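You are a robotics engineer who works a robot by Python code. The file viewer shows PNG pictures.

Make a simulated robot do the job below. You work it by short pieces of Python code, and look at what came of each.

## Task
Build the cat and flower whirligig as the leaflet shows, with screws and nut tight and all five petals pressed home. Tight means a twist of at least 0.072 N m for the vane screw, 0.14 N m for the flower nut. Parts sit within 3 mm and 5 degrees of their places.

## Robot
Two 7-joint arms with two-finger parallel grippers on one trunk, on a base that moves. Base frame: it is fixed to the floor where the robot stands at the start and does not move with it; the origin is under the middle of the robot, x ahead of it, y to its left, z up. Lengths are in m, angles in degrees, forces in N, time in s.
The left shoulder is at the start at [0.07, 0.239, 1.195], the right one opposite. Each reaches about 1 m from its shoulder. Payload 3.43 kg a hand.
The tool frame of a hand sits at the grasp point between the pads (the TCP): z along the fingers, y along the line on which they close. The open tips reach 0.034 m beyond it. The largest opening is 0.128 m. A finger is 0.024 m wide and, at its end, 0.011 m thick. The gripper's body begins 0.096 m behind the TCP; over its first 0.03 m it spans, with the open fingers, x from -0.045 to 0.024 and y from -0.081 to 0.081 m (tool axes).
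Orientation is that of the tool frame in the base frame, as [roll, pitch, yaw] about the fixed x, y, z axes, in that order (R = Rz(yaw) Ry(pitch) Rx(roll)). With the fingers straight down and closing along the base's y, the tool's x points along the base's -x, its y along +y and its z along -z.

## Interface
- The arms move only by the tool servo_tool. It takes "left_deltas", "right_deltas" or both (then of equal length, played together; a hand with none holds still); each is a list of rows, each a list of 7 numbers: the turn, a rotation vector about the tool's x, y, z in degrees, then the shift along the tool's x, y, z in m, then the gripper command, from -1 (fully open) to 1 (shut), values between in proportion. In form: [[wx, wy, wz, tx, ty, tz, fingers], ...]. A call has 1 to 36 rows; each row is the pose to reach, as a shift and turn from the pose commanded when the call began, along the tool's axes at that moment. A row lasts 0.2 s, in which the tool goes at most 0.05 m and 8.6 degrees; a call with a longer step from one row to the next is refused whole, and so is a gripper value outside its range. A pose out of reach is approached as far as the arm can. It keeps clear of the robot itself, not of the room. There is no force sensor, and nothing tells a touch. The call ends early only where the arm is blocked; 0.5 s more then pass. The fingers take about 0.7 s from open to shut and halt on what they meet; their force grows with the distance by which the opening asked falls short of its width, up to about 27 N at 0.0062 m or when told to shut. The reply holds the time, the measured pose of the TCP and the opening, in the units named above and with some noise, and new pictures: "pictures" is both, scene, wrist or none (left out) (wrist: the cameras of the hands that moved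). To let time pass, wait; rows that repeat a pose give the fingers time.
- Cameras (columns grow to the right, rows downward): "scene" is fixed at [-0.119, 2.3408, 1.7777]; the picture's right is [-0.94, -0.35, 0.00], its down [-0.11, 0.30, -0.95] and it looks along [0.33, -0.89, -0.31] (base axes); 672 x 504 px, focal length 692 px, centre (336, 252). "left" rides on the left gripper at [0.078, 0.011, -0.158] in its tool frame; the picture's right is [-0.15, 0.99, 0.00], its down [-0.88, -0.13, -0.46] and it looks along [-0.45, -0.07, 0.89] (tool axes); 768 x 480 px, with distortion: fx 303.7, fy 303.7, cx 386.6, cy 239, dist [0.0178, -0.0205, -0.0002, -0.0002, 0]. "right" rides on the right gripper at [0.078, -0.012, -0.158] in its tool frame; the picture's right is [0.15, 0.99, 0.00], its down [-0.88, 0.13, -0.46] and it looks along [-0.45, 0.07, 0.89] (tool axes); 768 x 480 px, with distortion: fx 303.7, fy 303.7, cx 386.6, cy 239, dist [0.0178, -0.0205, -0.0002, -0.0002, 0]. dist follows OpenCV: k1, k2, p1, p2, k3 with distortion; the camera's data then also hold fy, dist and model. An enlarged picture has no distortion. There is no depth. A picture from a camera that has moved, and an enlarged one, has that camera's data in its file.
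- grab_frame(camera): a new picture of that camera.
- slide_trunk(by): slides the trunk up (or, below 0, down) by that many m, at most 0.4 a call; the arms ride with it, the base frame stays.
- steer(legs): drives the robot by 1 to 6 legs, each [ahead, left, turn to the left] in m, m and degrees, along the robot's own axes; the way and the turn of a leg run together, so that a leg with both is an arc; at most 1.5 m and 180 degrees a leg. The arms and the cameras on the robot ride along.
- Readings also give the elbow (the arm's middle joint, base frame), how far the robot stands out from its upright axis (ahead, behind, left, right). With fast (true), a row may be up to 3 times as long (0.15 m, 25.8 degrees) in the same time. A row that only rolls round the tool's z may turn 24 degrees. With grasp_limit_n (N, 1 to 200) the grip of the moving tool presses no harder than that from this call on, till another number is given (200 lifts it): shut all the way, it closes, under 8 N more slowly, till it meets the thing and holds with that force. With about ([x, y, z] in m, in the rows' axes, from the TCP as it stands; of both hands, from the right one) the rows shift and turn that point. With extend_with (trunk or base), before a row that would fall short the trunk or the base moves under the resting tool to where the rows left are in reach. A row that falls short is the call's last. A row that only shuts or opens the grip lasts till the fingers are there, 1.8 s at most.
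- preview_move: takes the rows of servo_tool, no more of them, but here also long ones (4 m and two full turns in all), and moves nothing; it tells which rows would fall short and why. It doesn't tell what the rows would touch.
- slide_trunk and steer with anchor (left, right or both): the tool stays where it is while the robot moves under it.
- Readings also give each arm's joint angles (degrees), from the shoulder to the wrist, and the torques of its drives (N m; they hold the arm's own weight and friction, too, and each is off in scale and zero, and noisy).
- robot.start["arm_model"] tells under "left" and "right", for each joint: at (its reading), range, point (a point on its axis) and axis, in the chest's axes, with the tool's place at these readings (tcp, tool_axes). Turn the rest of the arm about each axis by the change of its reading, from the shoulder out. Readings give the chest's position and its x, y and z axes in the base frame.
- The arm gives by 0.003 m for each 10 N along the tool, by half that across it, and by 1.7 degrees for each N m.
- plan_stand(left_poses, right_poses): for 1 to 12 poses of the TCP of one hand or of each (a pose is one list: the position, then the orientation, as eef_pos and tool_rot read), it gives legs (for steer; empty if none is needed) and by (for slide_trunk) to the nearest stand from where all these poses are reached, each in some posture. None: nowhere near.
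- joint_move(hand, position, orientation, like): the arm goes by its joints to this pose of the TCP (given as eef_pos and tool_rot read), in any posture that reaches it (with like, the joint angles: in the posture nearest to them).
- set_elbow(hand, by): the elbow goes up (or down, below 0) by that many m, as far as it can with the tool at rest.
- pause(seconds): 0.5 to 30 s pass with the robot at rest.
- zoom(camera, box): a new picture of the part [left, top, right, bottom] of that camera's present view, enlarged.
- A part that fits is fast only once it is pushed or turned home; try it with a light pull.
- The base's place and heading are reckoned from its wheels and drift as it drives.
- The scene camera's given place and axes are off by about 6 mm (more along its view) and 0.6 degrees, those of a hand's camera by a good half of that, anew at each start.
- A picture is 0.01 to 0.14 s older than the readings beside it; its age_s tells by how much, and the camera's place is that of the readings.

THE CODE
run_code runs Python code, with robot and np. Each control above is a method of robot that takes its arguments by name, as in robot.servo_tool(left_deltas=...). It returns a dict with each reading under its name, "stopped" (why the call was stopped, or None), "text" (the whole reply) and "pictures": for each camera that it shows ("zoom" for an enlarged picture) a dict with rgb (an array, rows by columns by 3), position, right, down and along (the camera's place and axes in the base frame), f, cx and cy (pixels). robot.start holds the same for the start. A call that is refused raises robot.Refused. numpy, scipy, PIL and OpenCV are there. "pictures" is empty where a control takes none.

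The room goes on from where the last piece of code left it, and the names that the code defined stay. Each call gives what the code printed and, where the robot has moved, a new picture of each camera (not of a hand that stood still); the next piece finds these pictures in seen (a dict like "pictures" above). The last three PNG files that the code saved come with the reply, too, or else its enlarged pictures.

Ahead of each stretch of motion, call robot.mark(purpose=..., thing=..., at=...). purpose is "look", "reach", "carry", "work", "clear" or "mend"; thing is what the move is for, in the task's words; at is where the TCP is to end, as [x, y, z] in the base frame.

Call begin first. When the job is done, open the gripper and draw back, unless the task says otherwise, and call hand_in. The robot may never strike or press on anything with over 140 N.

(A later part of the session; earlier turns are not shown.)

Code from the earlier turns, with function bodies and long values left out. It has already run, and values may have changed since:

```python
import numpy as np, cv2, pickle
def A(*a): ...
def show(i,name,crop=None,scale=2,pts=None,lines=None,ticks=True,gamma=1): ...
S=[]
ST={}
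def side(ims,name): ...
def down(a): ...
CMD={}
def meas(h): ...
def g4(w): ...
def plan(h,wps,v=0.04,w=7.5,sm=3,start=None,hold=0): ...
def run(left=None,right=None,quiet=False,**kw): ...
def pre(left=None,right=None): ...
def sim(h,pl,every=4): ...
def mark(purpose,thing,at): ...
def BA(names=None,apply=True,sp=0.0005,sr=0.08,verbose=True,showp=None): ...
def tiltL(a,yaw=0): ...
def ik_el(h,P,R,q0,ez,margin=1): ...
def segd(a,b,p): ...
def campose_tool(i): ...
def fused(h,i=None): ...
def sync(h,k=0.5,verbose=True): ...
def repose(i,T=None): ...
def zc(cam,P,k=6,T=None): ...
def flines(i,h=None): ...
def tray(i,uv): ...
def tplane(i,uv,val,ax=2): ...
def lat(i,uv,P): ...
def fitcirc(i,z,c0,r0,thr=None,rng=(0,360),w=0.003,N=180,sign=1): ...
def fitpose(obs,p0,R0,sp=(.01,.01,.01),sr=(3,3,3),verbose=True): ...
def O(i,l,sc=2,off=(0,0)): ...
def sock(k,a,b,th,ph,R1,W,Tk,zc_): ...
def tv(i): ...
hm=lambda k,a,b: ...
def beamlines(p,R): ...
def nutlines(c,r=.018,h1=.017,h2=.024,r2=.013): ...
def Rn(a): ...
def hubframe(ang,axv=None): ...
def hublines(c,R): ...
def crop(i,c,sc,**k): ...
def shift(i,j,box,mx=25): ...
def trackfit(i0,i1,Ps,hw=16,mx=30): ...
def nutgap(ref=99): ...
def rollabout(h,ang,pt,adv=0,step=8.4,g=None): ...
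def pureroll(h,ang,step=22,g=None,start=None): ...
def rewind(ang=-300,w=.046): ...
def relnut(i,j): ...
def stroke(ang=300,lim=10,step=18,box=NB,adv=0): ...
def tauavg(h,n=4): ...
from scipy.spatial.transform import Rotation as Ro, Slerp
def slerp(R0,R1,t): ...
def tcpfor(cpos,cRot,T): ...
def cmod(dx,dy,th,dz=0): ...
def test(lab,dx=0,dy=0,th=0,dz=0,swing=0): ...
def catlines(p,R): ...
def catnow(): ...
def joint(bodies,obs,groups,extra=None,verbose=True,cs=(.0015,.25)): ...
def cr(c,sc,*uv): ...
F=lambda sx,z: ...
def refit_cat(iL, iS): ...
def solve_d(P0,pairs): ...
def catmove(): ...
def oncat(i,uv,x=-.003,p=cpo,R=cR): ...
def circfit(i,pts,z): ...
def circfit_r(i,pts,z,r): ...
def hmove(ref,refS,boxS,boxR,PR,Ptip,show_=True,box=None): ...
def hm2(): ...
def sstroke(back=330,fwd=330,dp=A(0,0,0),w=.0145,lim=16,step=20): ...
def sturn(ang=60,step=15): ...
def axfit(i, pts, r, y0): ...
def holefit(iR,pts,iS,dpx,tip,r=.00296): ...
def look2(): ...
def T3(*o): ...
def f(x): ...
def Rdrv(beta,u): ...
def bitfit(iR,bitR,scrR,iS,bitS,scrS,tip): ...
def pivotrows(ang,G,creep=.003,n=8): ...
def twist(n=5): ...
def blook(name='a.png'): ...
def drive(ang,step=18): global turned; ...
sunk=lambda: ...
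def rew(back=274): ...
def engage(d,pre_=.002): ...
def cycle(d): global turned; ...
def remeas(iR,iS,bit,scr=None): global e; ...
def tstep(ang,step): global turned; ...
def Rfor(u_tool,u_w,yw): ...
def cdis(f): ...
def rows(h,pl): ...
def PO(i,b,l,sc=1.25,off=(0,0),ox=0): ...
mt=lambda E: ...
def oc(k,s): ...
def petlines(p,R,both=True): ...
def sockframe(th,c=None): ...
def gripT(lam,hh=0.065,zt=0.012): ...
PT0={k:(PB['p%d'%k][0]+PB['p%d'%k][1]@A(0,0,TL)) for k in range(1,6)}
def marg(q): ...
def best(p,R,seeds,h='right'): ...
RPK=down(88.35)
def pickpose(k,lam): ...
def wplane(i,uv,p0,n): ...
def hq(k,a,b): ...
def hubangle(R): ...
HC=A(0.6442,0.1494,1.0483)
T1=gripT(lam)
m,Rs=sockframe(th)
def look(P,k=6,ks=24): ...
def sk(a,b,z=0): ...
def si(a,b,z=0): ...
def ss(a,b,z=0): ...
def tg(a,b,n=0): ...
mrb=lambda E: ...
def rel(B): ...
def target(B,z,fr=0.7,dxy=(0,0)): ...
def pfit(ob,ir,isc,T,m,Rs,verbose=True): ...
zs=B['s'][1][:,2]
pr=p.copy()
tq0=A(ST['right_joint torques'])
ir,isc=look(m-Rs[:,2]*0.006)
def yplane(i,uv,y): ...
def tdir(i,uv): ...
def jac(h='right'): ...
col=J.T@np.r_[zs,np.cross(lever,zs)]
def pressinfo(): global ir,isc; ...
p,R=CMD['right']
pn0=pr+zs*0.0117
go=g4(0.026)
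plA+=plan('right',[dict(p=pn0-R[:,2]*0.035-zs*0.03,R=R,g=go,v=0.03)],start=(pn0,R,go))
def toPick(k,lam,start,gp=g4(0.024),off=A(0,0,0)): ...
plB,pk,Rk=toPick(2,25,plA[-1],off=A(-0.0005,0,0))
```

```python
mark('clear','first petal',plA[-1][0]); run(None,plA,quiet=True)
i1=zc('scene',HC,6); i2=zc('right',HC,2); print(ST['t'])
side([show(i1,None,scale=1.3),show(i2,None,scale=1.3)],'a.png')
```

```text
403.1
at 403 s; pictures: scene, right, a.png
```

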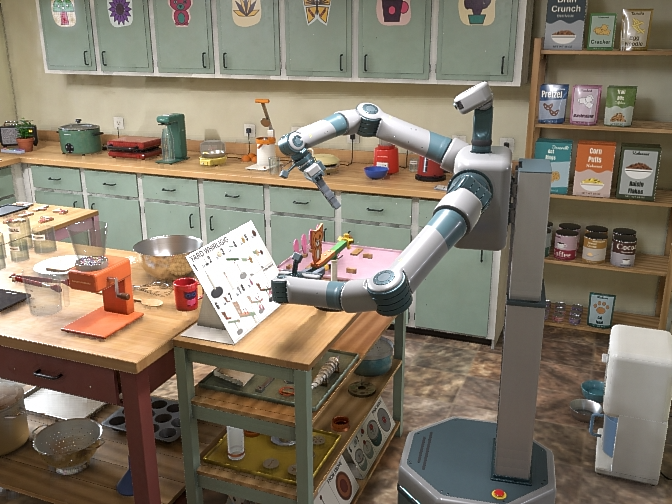

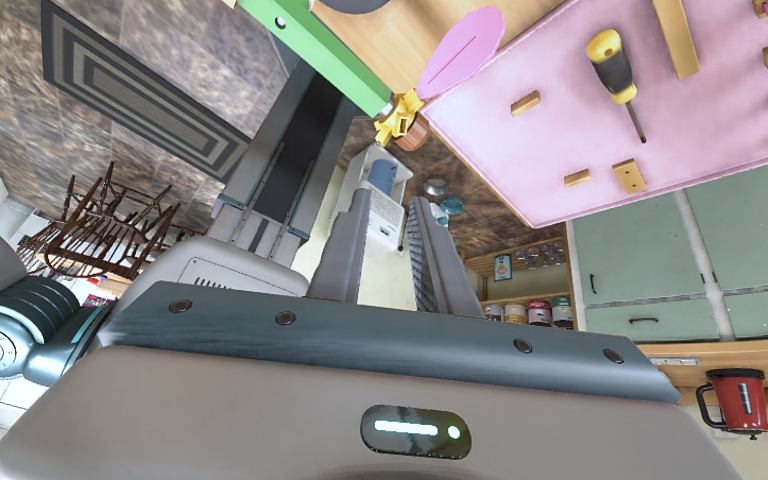

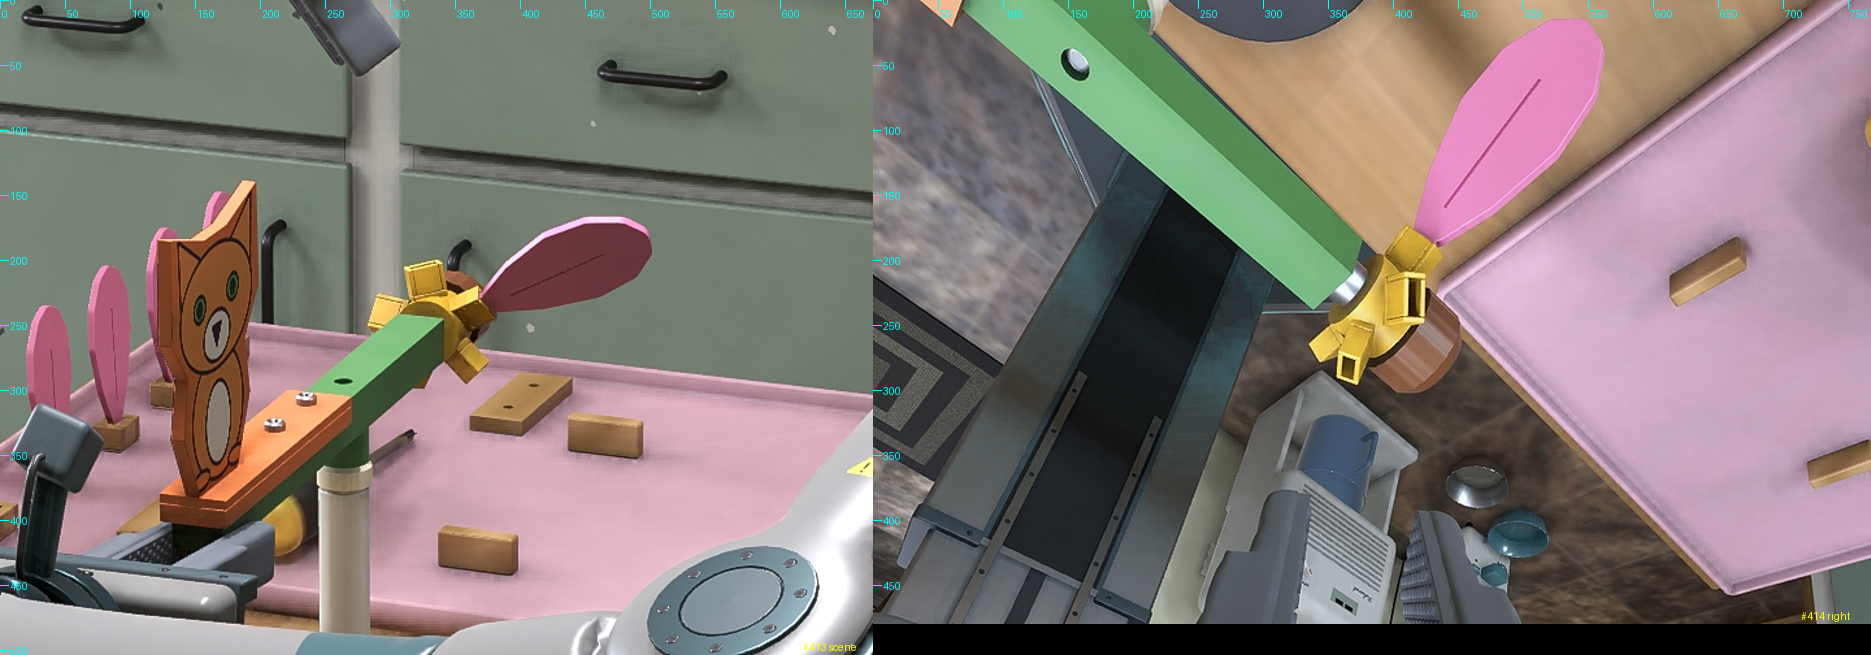

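```python
mark('reach','second petal',pk); run(None,plB,quiet=True)
print(meas('right')[0],ST['right_joint angles'],ST['t'])
k=2
i3=zc('right',PT0[k]+A(0,0,0.018),6); i1=zc('scene',HC-A(0,0,0.03),6); print(i3,i1)
def holderlines(k,d=A(0,0,0)):
    c=PT0[k]+d; c=A(c[0],c[1],0.8787)
    return [[c+RPK@A(a*w,b*t,0) for a,b in((1,1),(1,-1),(-1,-1),(-1,1),(1,1))] for w,t in((0.0122,0.00827),(0.00615,0.0025))]
side([crop(i3,(250,40,520,380),2.6),show(i1,None,scale=1.5)],'a.png')
```

```text
[ 0.9293 -0.0593  0.9563] [92.9, 12.7, -123.2, 52.3, -85.1, 83.9, -43.7] 407.3
415 416
at 408 s; pictures: scene, right, a.png
```

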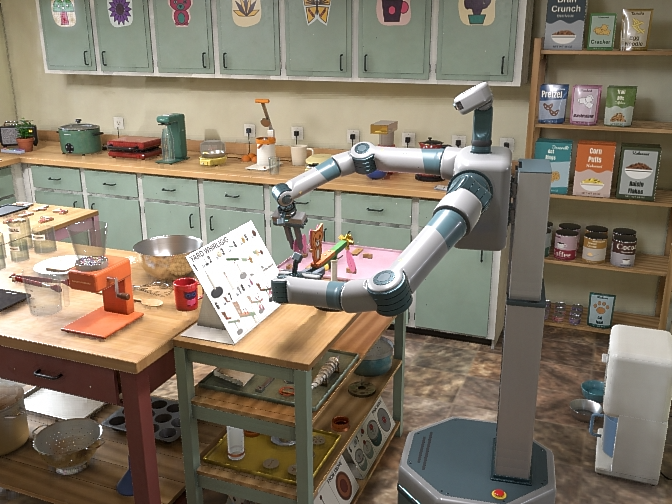

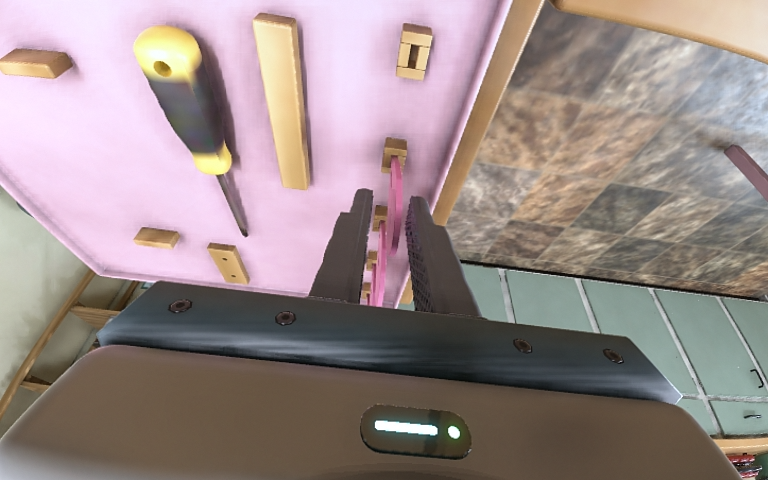

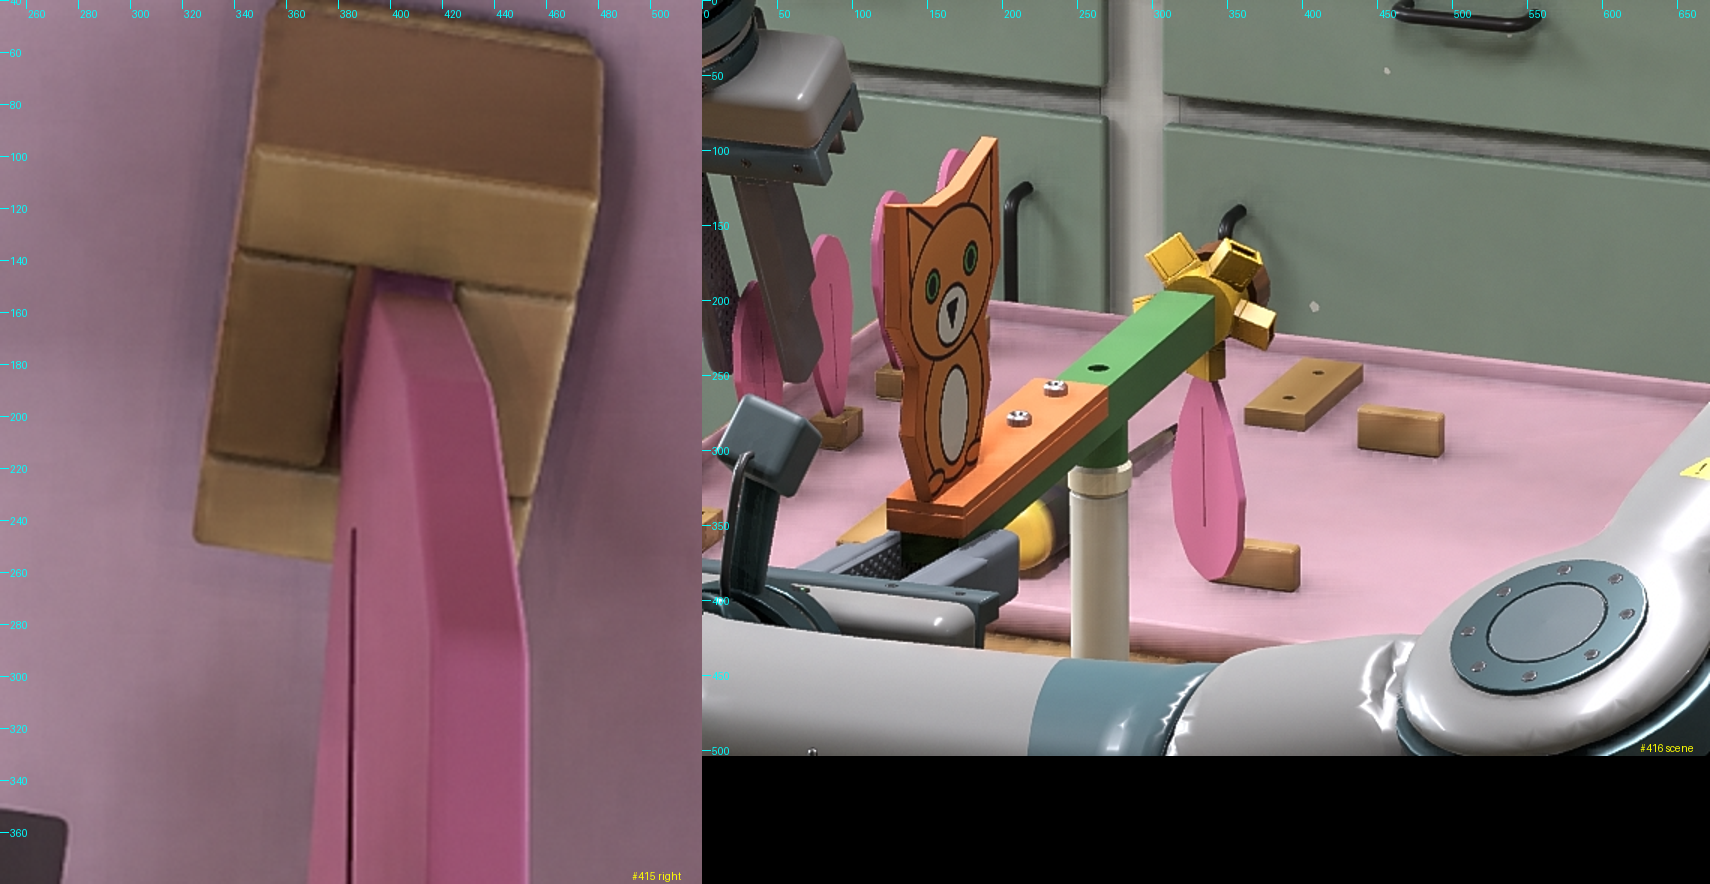

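```python
def holderoff(i,k,pts,sc,off):
    "pts: near-left, near-right, far-left corners of the holder's top"
    Q=[RPK.T@(wplane(i,(off[0]+u/sc,off[1]+v/sc),A(0,0,0.8787),A(0,0,1))-PT0[k]) for u,v in pts]
    c=A(0.5*(0.5*(Q[0][0]+Q[1][0])+Q[2][0]),0.5*(0.5*(Q[0][1]+Q[2][1])+Q[1][1]),0); print('holder',np.round(np.array(Q)*1e3,2).tolist(),'centre',np.round(c*1e3,2)); return c
c=holderoff(415,2,[(254,142),(600,194),(191,543)],2.6,(250,40))
def grab(k,lam,c):
    pg,Rg=tcpfor(PT0[k]+RPK@A(0.65*c[0],c[1]+0.0001,0),RPK,gripT(lam))
    pl=plan('right',[dict(p=pg,R=Rg,g=g4(0.014),v=0.008)])+[(pg,Rg,1.0)]*2
    run(None,pl,quiet=True); print(meas('right')[0],ST['right_finger_gap'],ST['t'])
grab(2,25,c)
i3=zc('right',PT0[k]+A(0,0,0.018),6); i1=zc('scene',HC-A(0,0,0.03),6); i2=zc('scene',HC-A(0,0,0.03),6); print(i3,i1)
side([crop(i3,(250,40,520,380),2.2),crop(i1,(200,120,500,420),2),crop(i2,(200,120,500,420),2)],'a.png')
```

```text
holder [[11.75, -8.79, -9.21], [11.85, 7.84, -9.21], [-12.77, -8.85, -9.21]] centre [-0.49 -0.49  0.  ]
[ 0.9292 -0.0646  0.9468] 0.0034 410.9
417 418
at 411 s; pictures: scene, right, a.png
```

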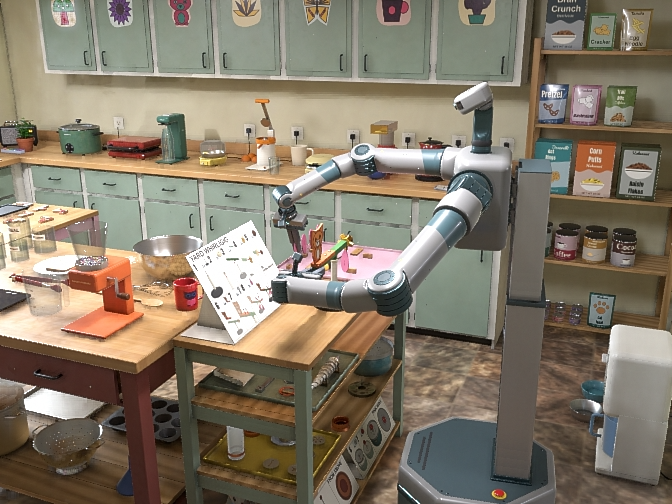

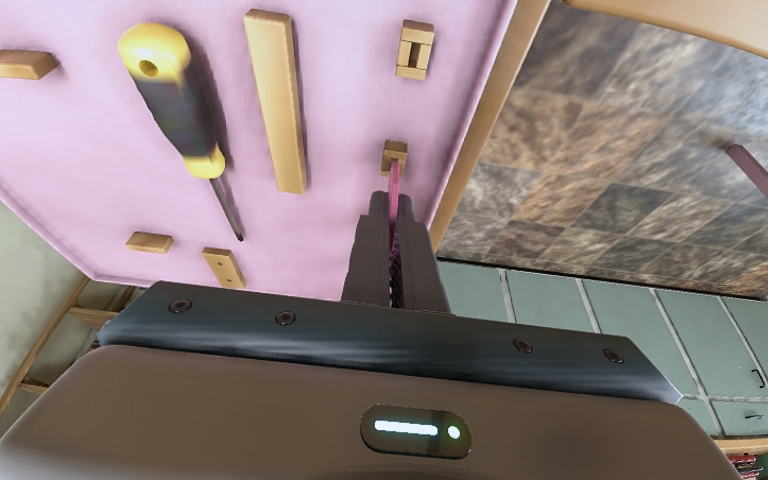

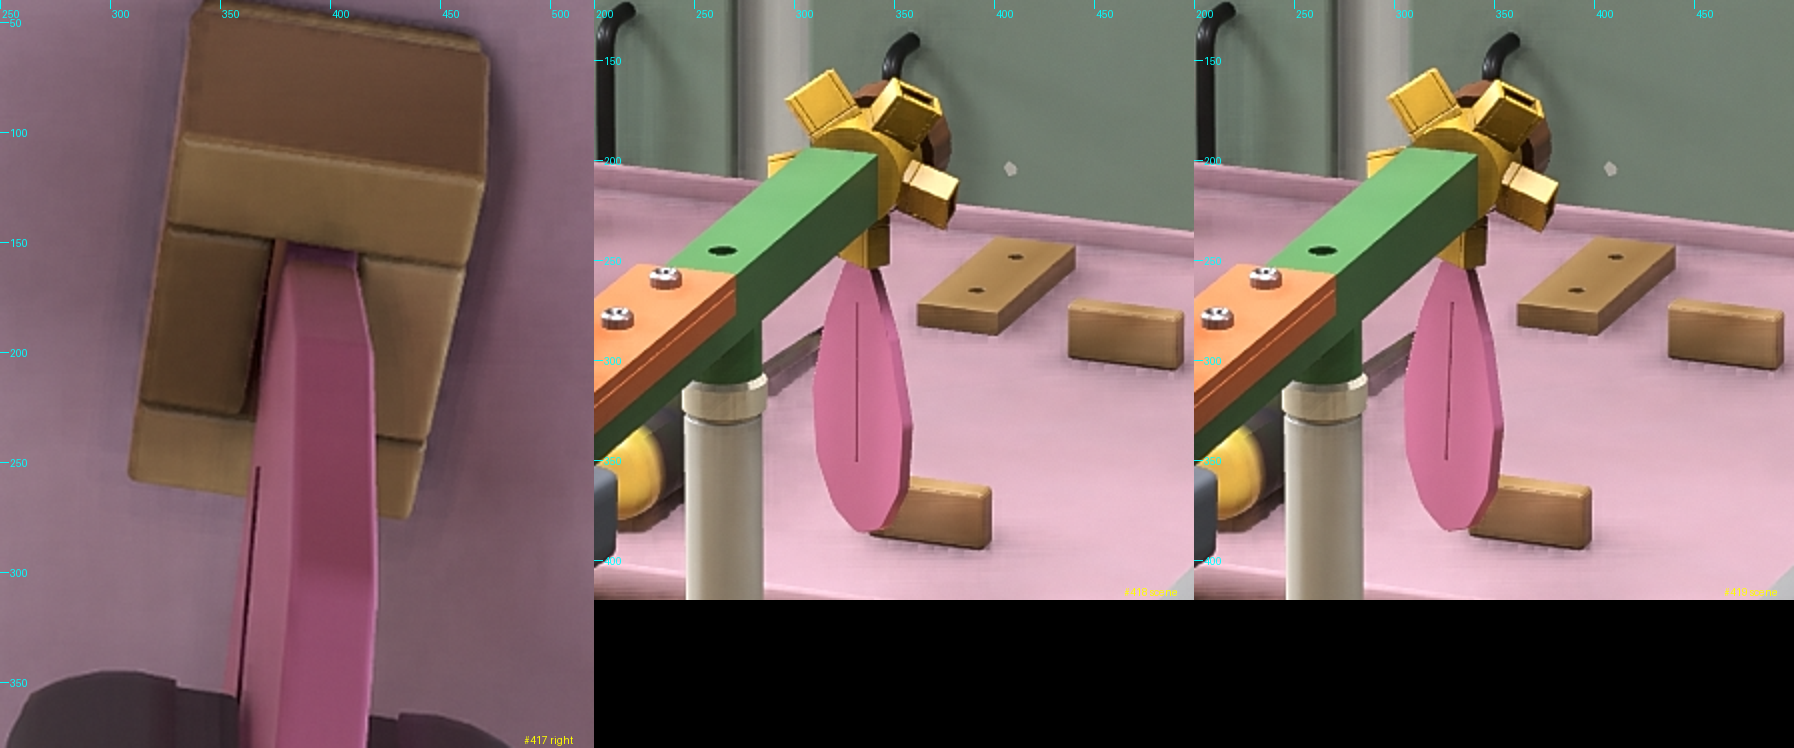

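```python
m1,Rs1=sockframe(11.75); R1=plA[0][1]; print('cmd tang - model mouth',(pr+R1@T1[0])-(m1-Rs1[:,2]*0.0005), Ro.from_matrix(R1@T1[1]@Rs1.T).as_rotvec(degrees=True))
def toSock(th,T,gap=0.008,off=A(0,0,0),via=None):
    m,Rs=sockframe(th); m=m+off; ph,Rh=tcpfor(m-Rs[:,2]*gap,Rs,T); p0,R0=CMD['right']
    pa=ph-Rs[:,2]*0.025+A(0.01,-0.025,0.01)
    via=via or [dict(p=0.55*p0+0.45*pa+A(0,-0.01,0.11),R=slerp(R0,Rh,0.4),g=1)]
    pl=plan('right',[dict(p=p0+A(0,0,0.016),R=R0,g=1,v=0.006),dict(p=p0+A(0,0,0.05),R=R0,g=1,v=0.02)]+via+[dict(p=pa,R=slerp(R0,Rh,0.95),g=1),dict(p=ph-Rs[:,2]*0.01,R=Rh,g=1,v=0.015),dict(p=ph,R=Rh,g=1,v=0.008)])
    return pl,m,Rs
T2=gripT(25); pl,m,Rs=toSock(-36,T2,off=A(0.0005,-0.0003,0.0005))
sim('right',pl,2); pre(None,pl)
for p,R,g in pl[8::2]: print(np.round(p+R@T2[0]-HC,3),end=' ')
```

```text
cmd tang - model mouth [ 0.001  -0.0009  0.0018] [-0.1858 -0.9407 -0.6866]
0 [ 0.929 -0.066  0.946] [  91.   12. -123.   50.  -85.   83.  -45.] 0.000 0.0 [ 0.67 -0.14  1.28]
2 [ 0.929 -0.066  0.955] [  92.   13. -123.   50.  -85.   84.  -45.] 0.000 0.0 [ 0.67 -0.14  1.29]
4 [ 0.928 -0.065  0.977] [  94.   13. -123.   52.  -85.   85.  -45.] 0.000 0.0 [ 0.67 -0.14  1.3 ]
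6 [ 0.902 -0.053  1.021] [ 100.   17. -122.   64.  -83.   87.  -35.] 0.000 0.0 [ 0.66 -0.17  1.35]
8 [ 0.851 -0.028  1.075] [ 107.   20. -120.   79.  -81.   88.  -17.] 0.000 0.0 [ 0.65 -0.19  1.4 ]
10 [ 0.798 -0.002  1.128] [ 114.   22. -118.   92.  -78.   89.   -1.] 0.000 0.0 [ 0.63 -0.21  1.44]
12 [0.741 0.029 1.158] [ 119.   22. -116.  102.  -75.   88.   18.] 0.000 0.0 [ 0.61 -0.21  1.48]
14 [0.674 0.069 1.165] [ 123.   18. -114.  113.  -74.   84.   42.] 0.000 0.0 [ 0.6  -0.18  1.5 ]
16 [0.608 0.109 1.17 ] [ 126.   12. -112.  121.  -72.   80.   66.] 0.000 0.0 [ 0.59 -0.14  1.53]
18 [0.577 0.139 1.161] [ 128.    6. -111.  123.  -72.   77.   79.] 0.000 0.0 [ 0.58 -0.09  1.54]
20 [0.579 0.151 1.147] [ 126.    4. -112.  122.  -74.   76.   82.] 0.000 0.0 [ 0.59 -0.08  1.54]
22 [0.582 0.152 1.142] [ 126.    4. -112.  122.  -74.   76.   82.] 0.000 0.0 [ 0.59 -0.07  1.53]
23 rows: every row is in reach
[ 0.215 -0.179 -0.049] [ 0.168 -0.151  0.005] [ 0.117 -0.119  0.037] [ 0.058 -0.079  0.046] [ 0.    -0.041  0.054] [-0.027 -0.013  0.049] [-0.024 -0.001  0.035] [-0.021 -0.     0.03 ]
at 412 s; pictures: scene
```

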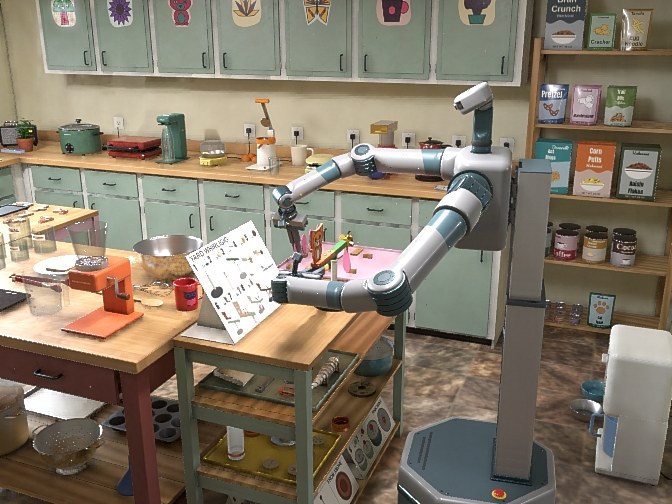

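```python
mark('carry','second petal',pl[-1][0]+Rs[:,2]*0.014)
run(None,pl,quiet=True); print(meas('right')[0],ST['right_finger_gap'],ST['right_joint angles'])
ir,isc=look(m-Rs[:,2]*0.004); ir2,isc2=look(m-Rs[:,2]*0.004); print(ir,isc,shift(isc,isc2,(300,250,400,330)))
side([crop(ir,(180,0,600,480),2),crop(isc,(130,20,560,500),2)],'a.png')
ir,isc=ir2,isc2
side([crop(ir,(310,70,470,310),4.5),crop(isc,(270,130,450,340),5)],'b.png')
```

```text
[0.58   0.1505 1.1418] 0.0034 [127.1, 3.1, -112.9, 122.4, -74.0, 74.9, 82.7]
420 421 (array([0.2129, 0.2065]), 1.0)
at 418 s; pictures: scene, right, a.png, b.png
```

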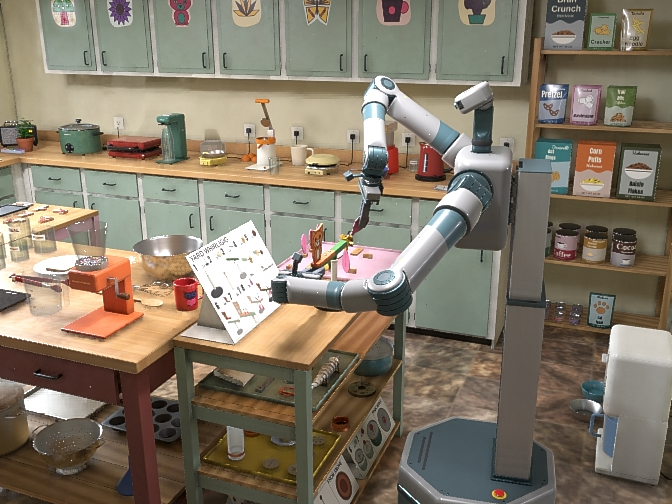

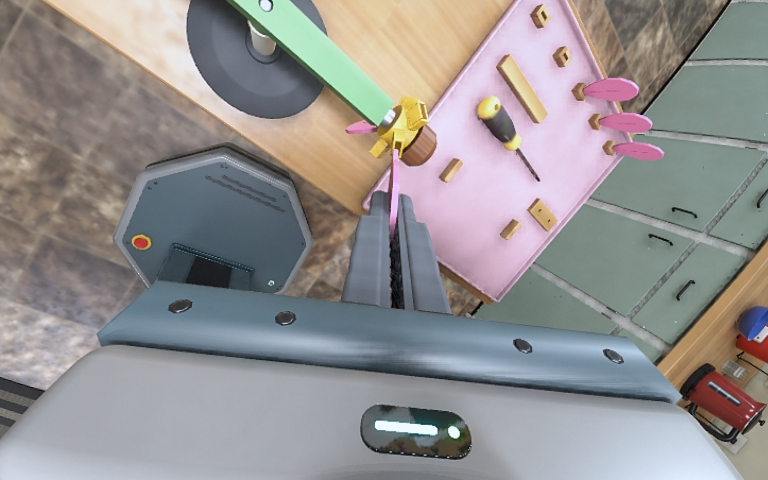

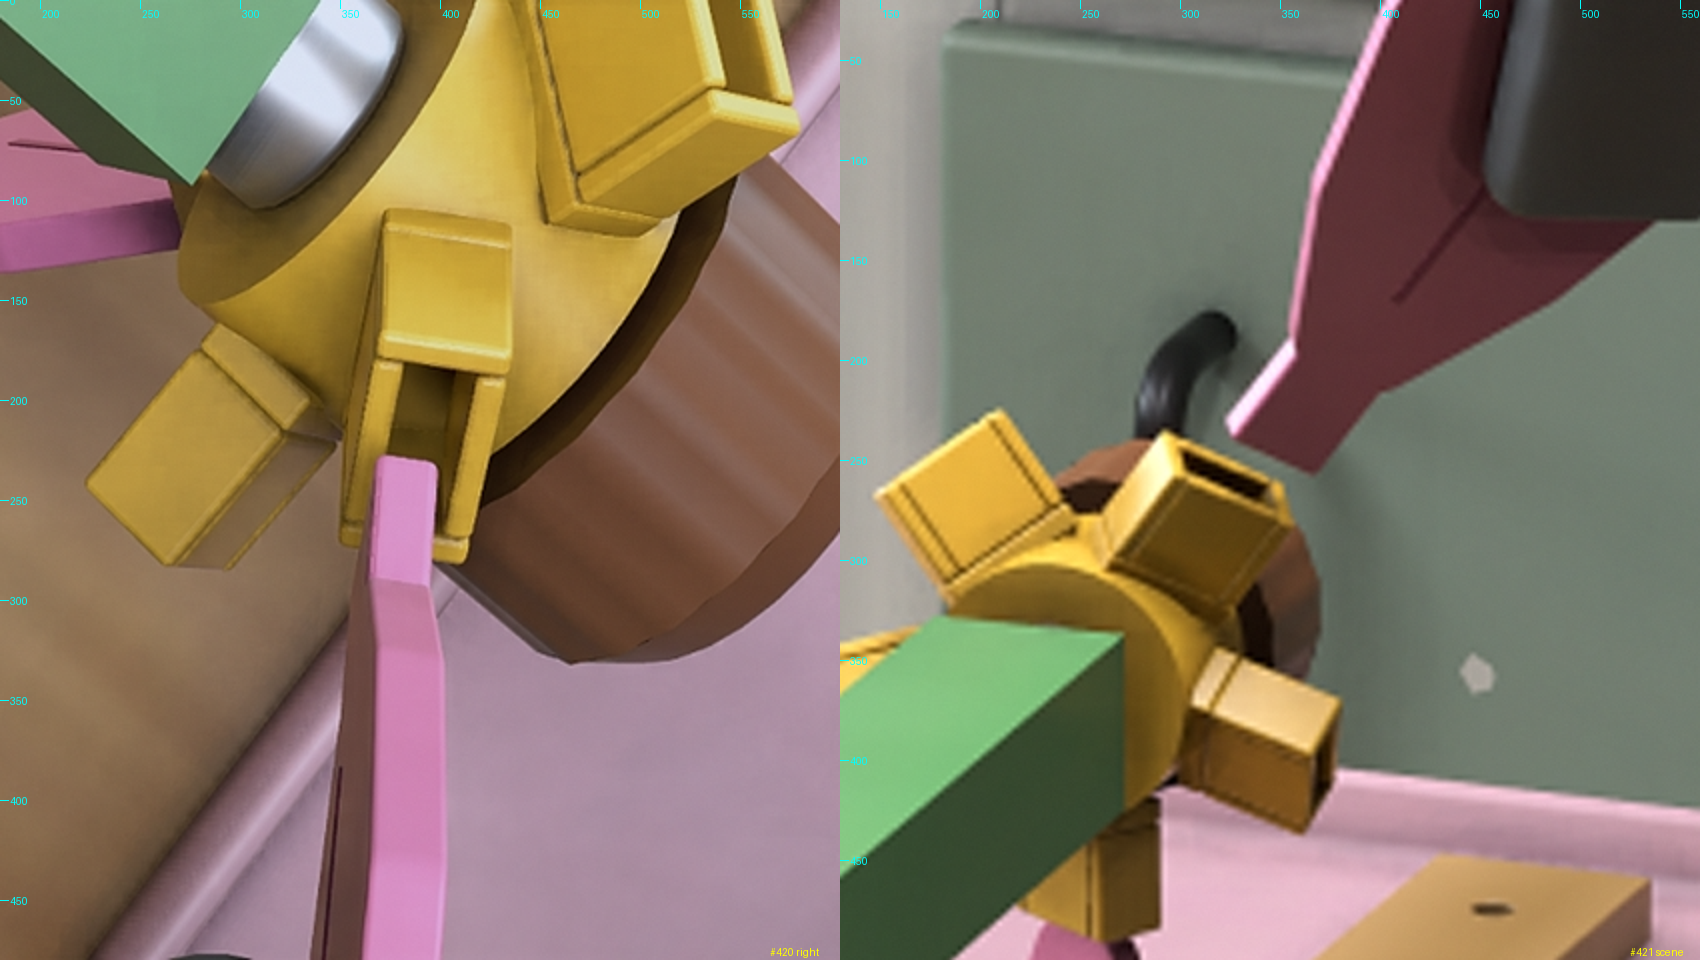

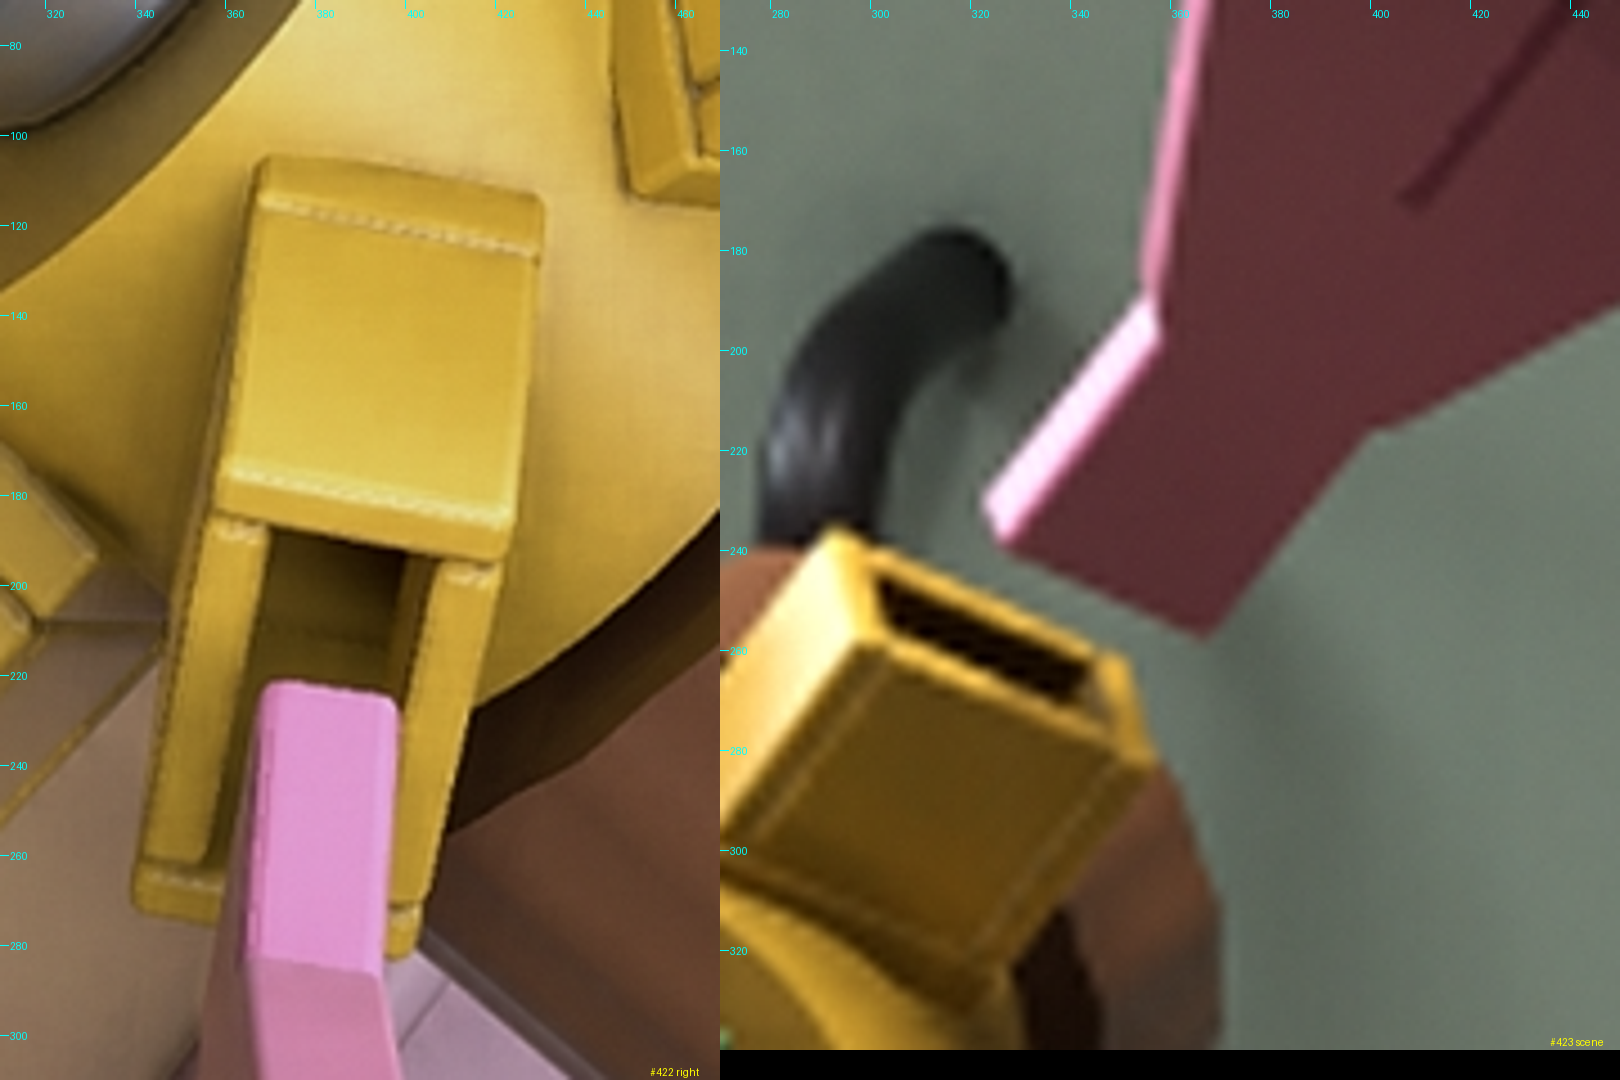

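```python
def burst(P,n=6,box=(300,250,380,330),ref=None):
    ids=[];out=[]
    for _ in range(n):
        i=zc('scene',P,24); ids.append(i); ref=ref or i
        out.append((S[i]['st']['t'],*np.round(shift(ref,i,box,mx=15)[0],1)))
    print([tuple(float(x) for x in o) for o in out]); return ids
ids=burst(m-Rs[:,2]*0.004,8,(285,240,350,310))
```

```text
[(417.1, 0.0, 0.0), (417.1, 0.0, 0.0), (417.1, 0.0, 0.0), (417.1, 0.0, 0.0), (417.1, 0.0, 0.0), (417.1, 0.0, 0.0), (417.1, -0.0, 0.0), (417.1, 0.0, 0.0)]
at 418 s; pictures: 1116_zoom.png, 1118_zoom.png, 1120_zoom.png
```

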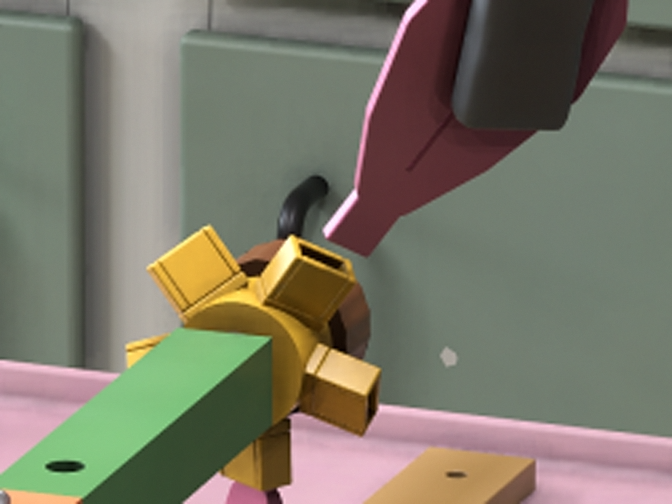

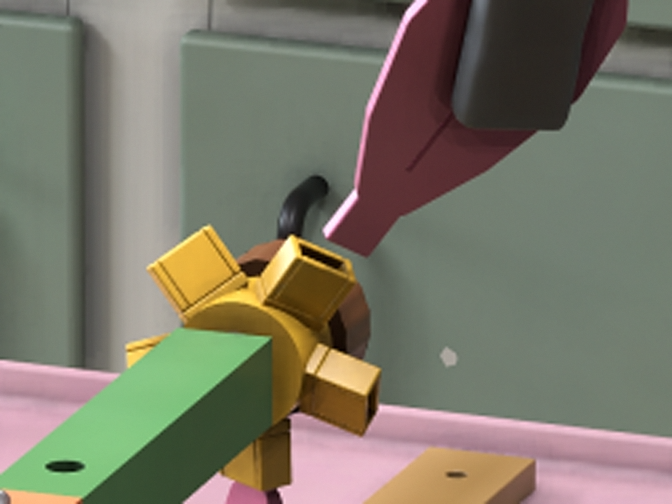

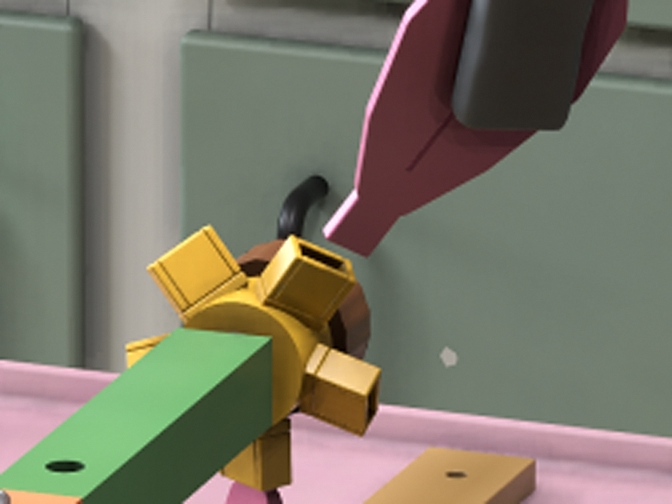

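```python
ir,isc=look(m-Rs[:,2]*0.004); print(ir,isc,shift(422,ir,(350,110,430,200)),shift(422,ir,(365,225,400,290)),shift(423,isc,(285,240,350,310)),shift(423,isc,(320,180,400,250)))
side([crop(ir,(310,70,470,310),4.5),crop(isc,(255,130,435,340),5)],'b.png')
```

```text
432 433 (array([ 12.0403, -12.2591]), 0.93) (array([-0.326 , -0.0018]), 0.87) (array([-1.102 , -0.9337]), 0.99) (array([ 0.063 , -0.1428]), 1.0)
at 418 s; pictures: b.png
```

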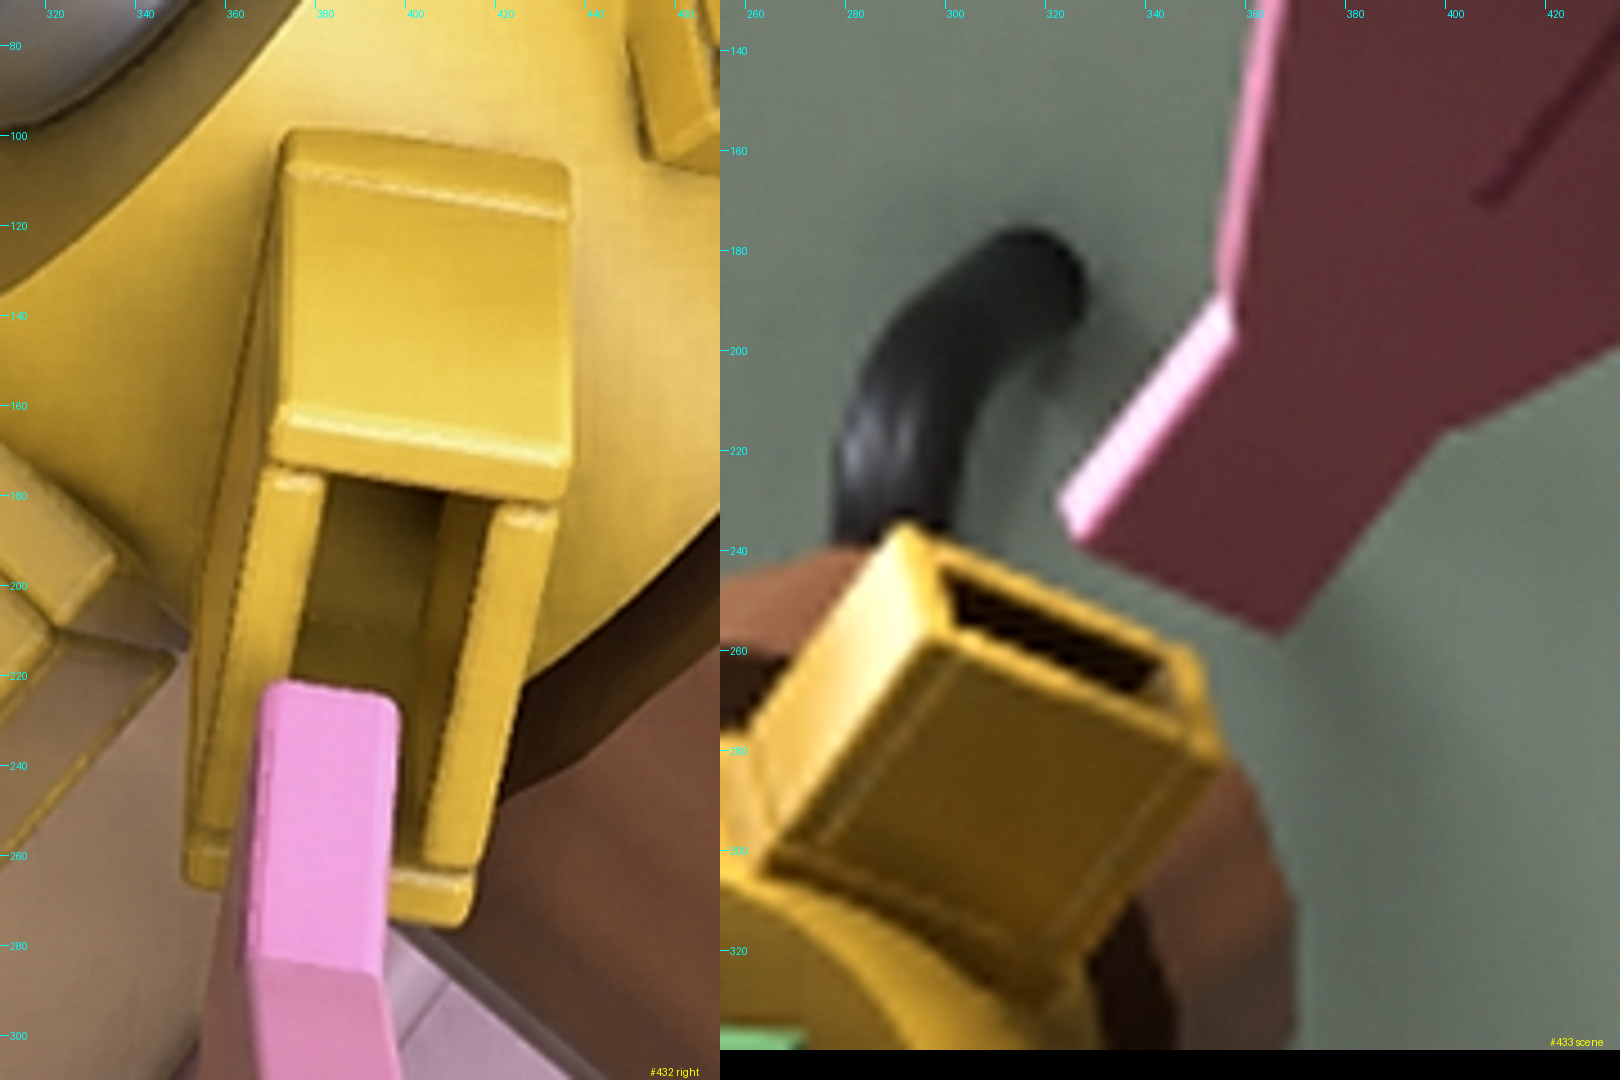

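```python
def settle(P,box,first=8,n=3):
    if first: robot.pause(seconds=first)
    out=[];ref=None
    for k in range(n):
        if k: r=robot.pause(seconds=0.5)
        i=zc('scene',P,24); ref=ref or i; out.append(tuple(float(x) for x in np.round(shift(ref,i,box,mx=15)[0],2)))
    print(out)
settle(m-Rs[:,2]*0.004,(285,240,350,310))
ir,isc=look(m-Rs[:,2]*0.004); print(ir,isc)
side([crop(ir,(310,70,470,310),4.5),crop(isc,(255,130,435,340),5)],'b.png')
```

```text
[(0.0, 0.0), (0.53, 0.53), (0.94, 0.9)]
437 438
at 428 s; pictures: scene, b.png
```

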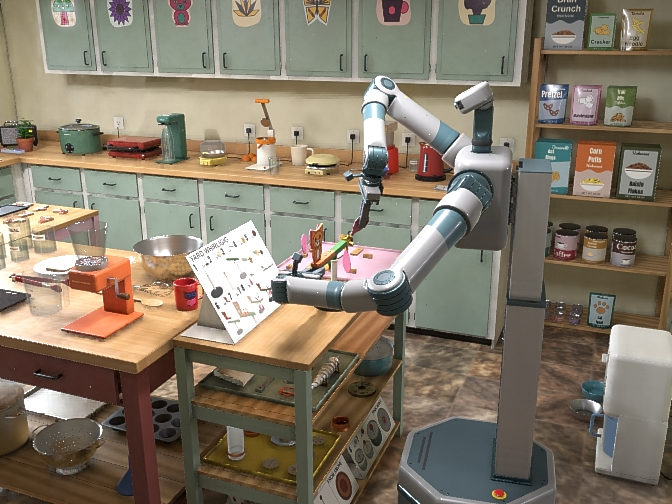

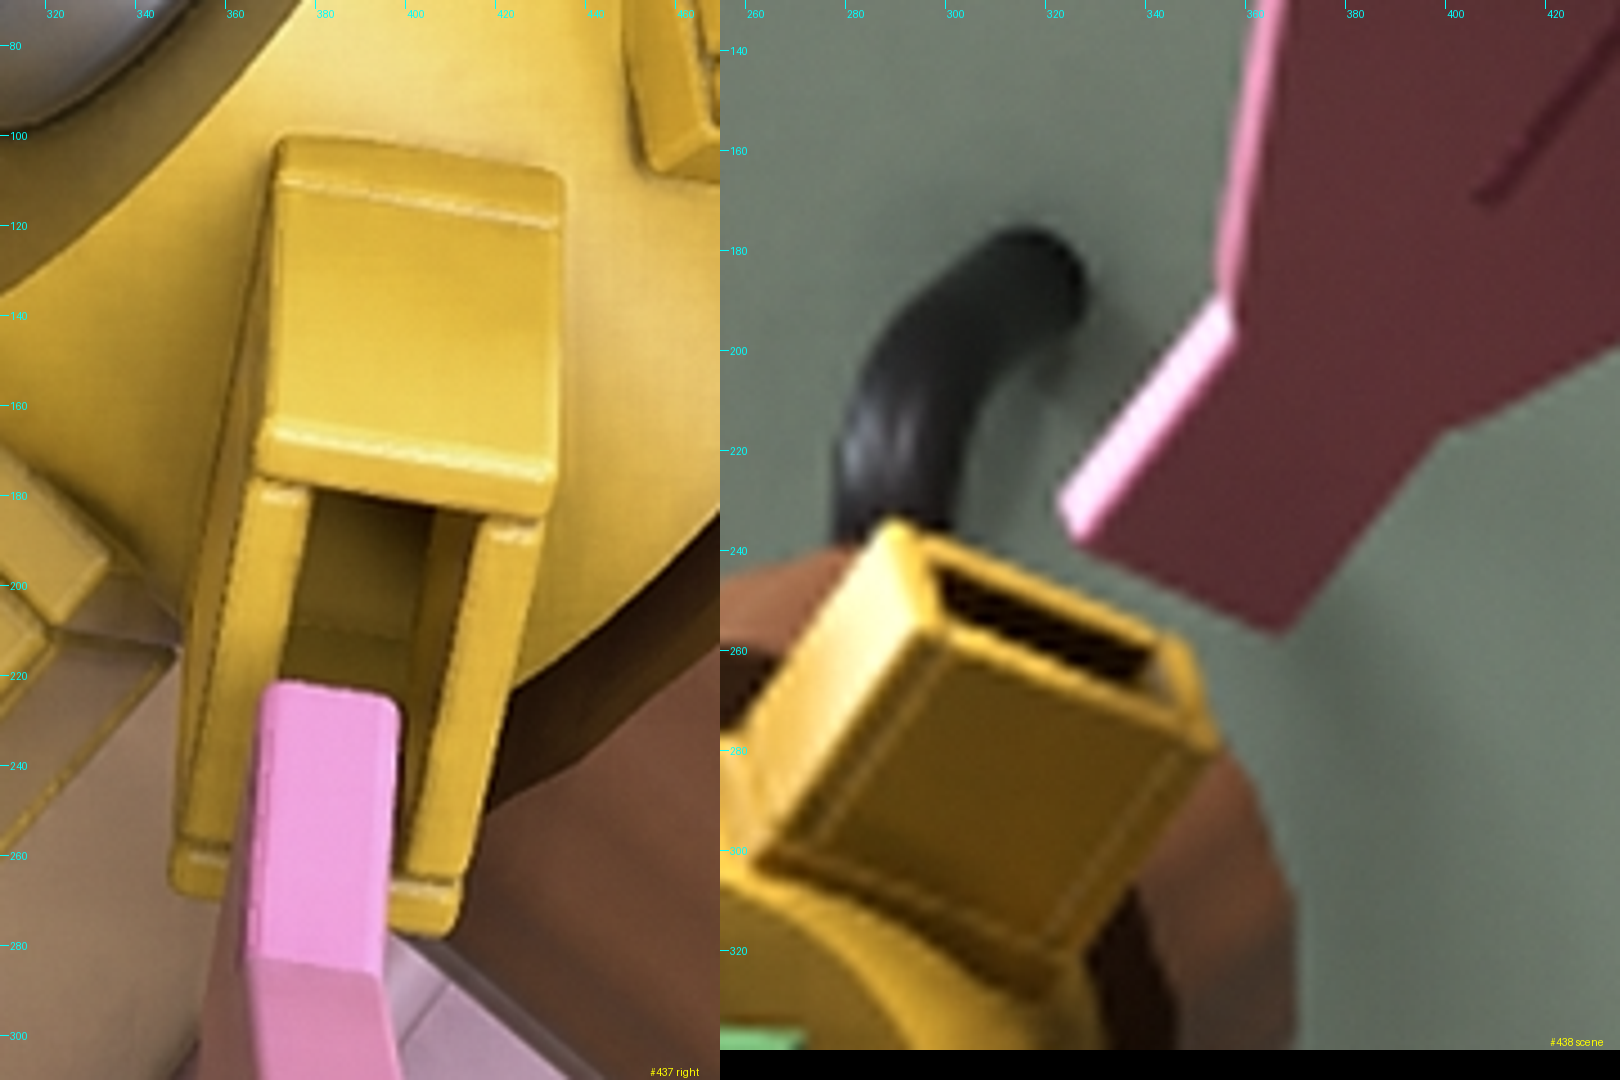

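```python
ob=PO(437,'s',[(259,420,sk(1,-1)),(560,466,sk(1,1)),(166,892,sk(-1,-1)),(456,940,sk(-1,1)),(314,488,si(1,-1)),(484,515,si(1,1)),(406,874,si(-1,1)),(277,134,sk(1,-1,.0138)),(566,176,sk(1,1,.0138)),(252,474,ss(1,-1)),(548,522,ss(1,1)),(174,836,ss(-1,-1)),(463,882,ss(-1,1))],4.5,(310,70))
ob+=PO(437,'p',[(262,679,tg(1,-1)),(403,697,tg(1,1)),(246,956,tg(1,-1,1)),(383,977,tg(1,1,1))],4.5,(310,70))
ob+=PO(438,'p',[(1078,545,tg(1,-1)),(1284,640,tg(-1,-1)),(1056,497,tg(1,1)),(1238,342,tg(1,-1,1)),(1446,434,tg(-1,-1,1)),(1218,295,tg(1,1,1)),(1484,203,mrb)],5,(255,130),720)
ob+=PO(438,'s',[(888,516,sk(1,1)),(920,626,sk(1,-1)),(1220,752,sk(-1,-1)),(1186,642,sk(-1,1)),(928,562,si(1,1)),(945,618,si(1,-1)),(1178,712,si(-1,-1)),(955,645,ss(1,-1)),(1188,738,ss(-1,-1))],5,(255,130),720)
B=pfit(ob,437,438,T2,m,Rs)
```

```text
p [0.6236 0.149  1.0774] d mm [ 0.54 -0.09 -1.17] deg [-0.18  0.26  0.52]
s [0.6289 0.1492 1.0739] d mm [1.08 0.1  1.77] deg [ 0.66  1.02 -0.23]
  cam R [ 1.22 -0.07  0.45  0.15  0.1  -0.19]
  cam S [-0.31  0.07 -0.11  0.02  0.   -0.  ]
  extra {'W': 0.016, 'Tk': 0.00842, 'w': 0.01216, 't': 0.00475, 'd': 0.01215, 'tw': 0.01145, 'tt': 0.00378, 'tl': 0.01234, 'mr': 0.02369}
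  res px [ 0.2 -1.2  0.2 -0.7  0.6  0.  -0.4 -0.8 -0.  -0.7 -0.3 -0.7 -0.4 -0.3 -0.2  0.3  0.   1.5 -0.8  0.1 -0.1  0.   1.1  0.3  0.8  0.   0.5  0.1 -0.6
  0.5 -0.7  0.8  0.1  0.7 -1.1  0.4  0.2  0.1  0.1 -0.3 -1.6  0.1 -0.6  0.5 -0.8 -0.8 -0.3 -0.1  0.1 -0.6  0.5 -0.2  0.5  1.1  0.4  0.7  0.8 -1.7
  1.2 -0.3  0.2  1.   0.7 -0.8 -0.3  0.7]
  rel sd [0.08 0.11 0.12 0.52 0.4  0.58]
tang in socket frame mm [-1.94 -1.18 -5.91] deg [-0.65  0.47 -1.1 ]
at 428 s; pictures: none, as the robot has not moved
```

```python
pt,Rt=target(B,-0.001,fr=0)
pl=plan('right',[dict(p=pt,R=Rt,g=1,v=0.003,w=2)]); run(None,pl,quiet=True); print(len(pl))
ir,isc=look(m-Rs[:,2]*0.004); print(ir,isc,shift(438,isc,(270,255,340,310)))
side([crop(ir,(310,70,470,310),4.5),crop(isc,(255,130,435,340),5)],'b.png')
```

```text
5
439 440 (array([0.5586, 0.8966]), 0.98)
at 432 s; pictures: scene, right, b.png
```

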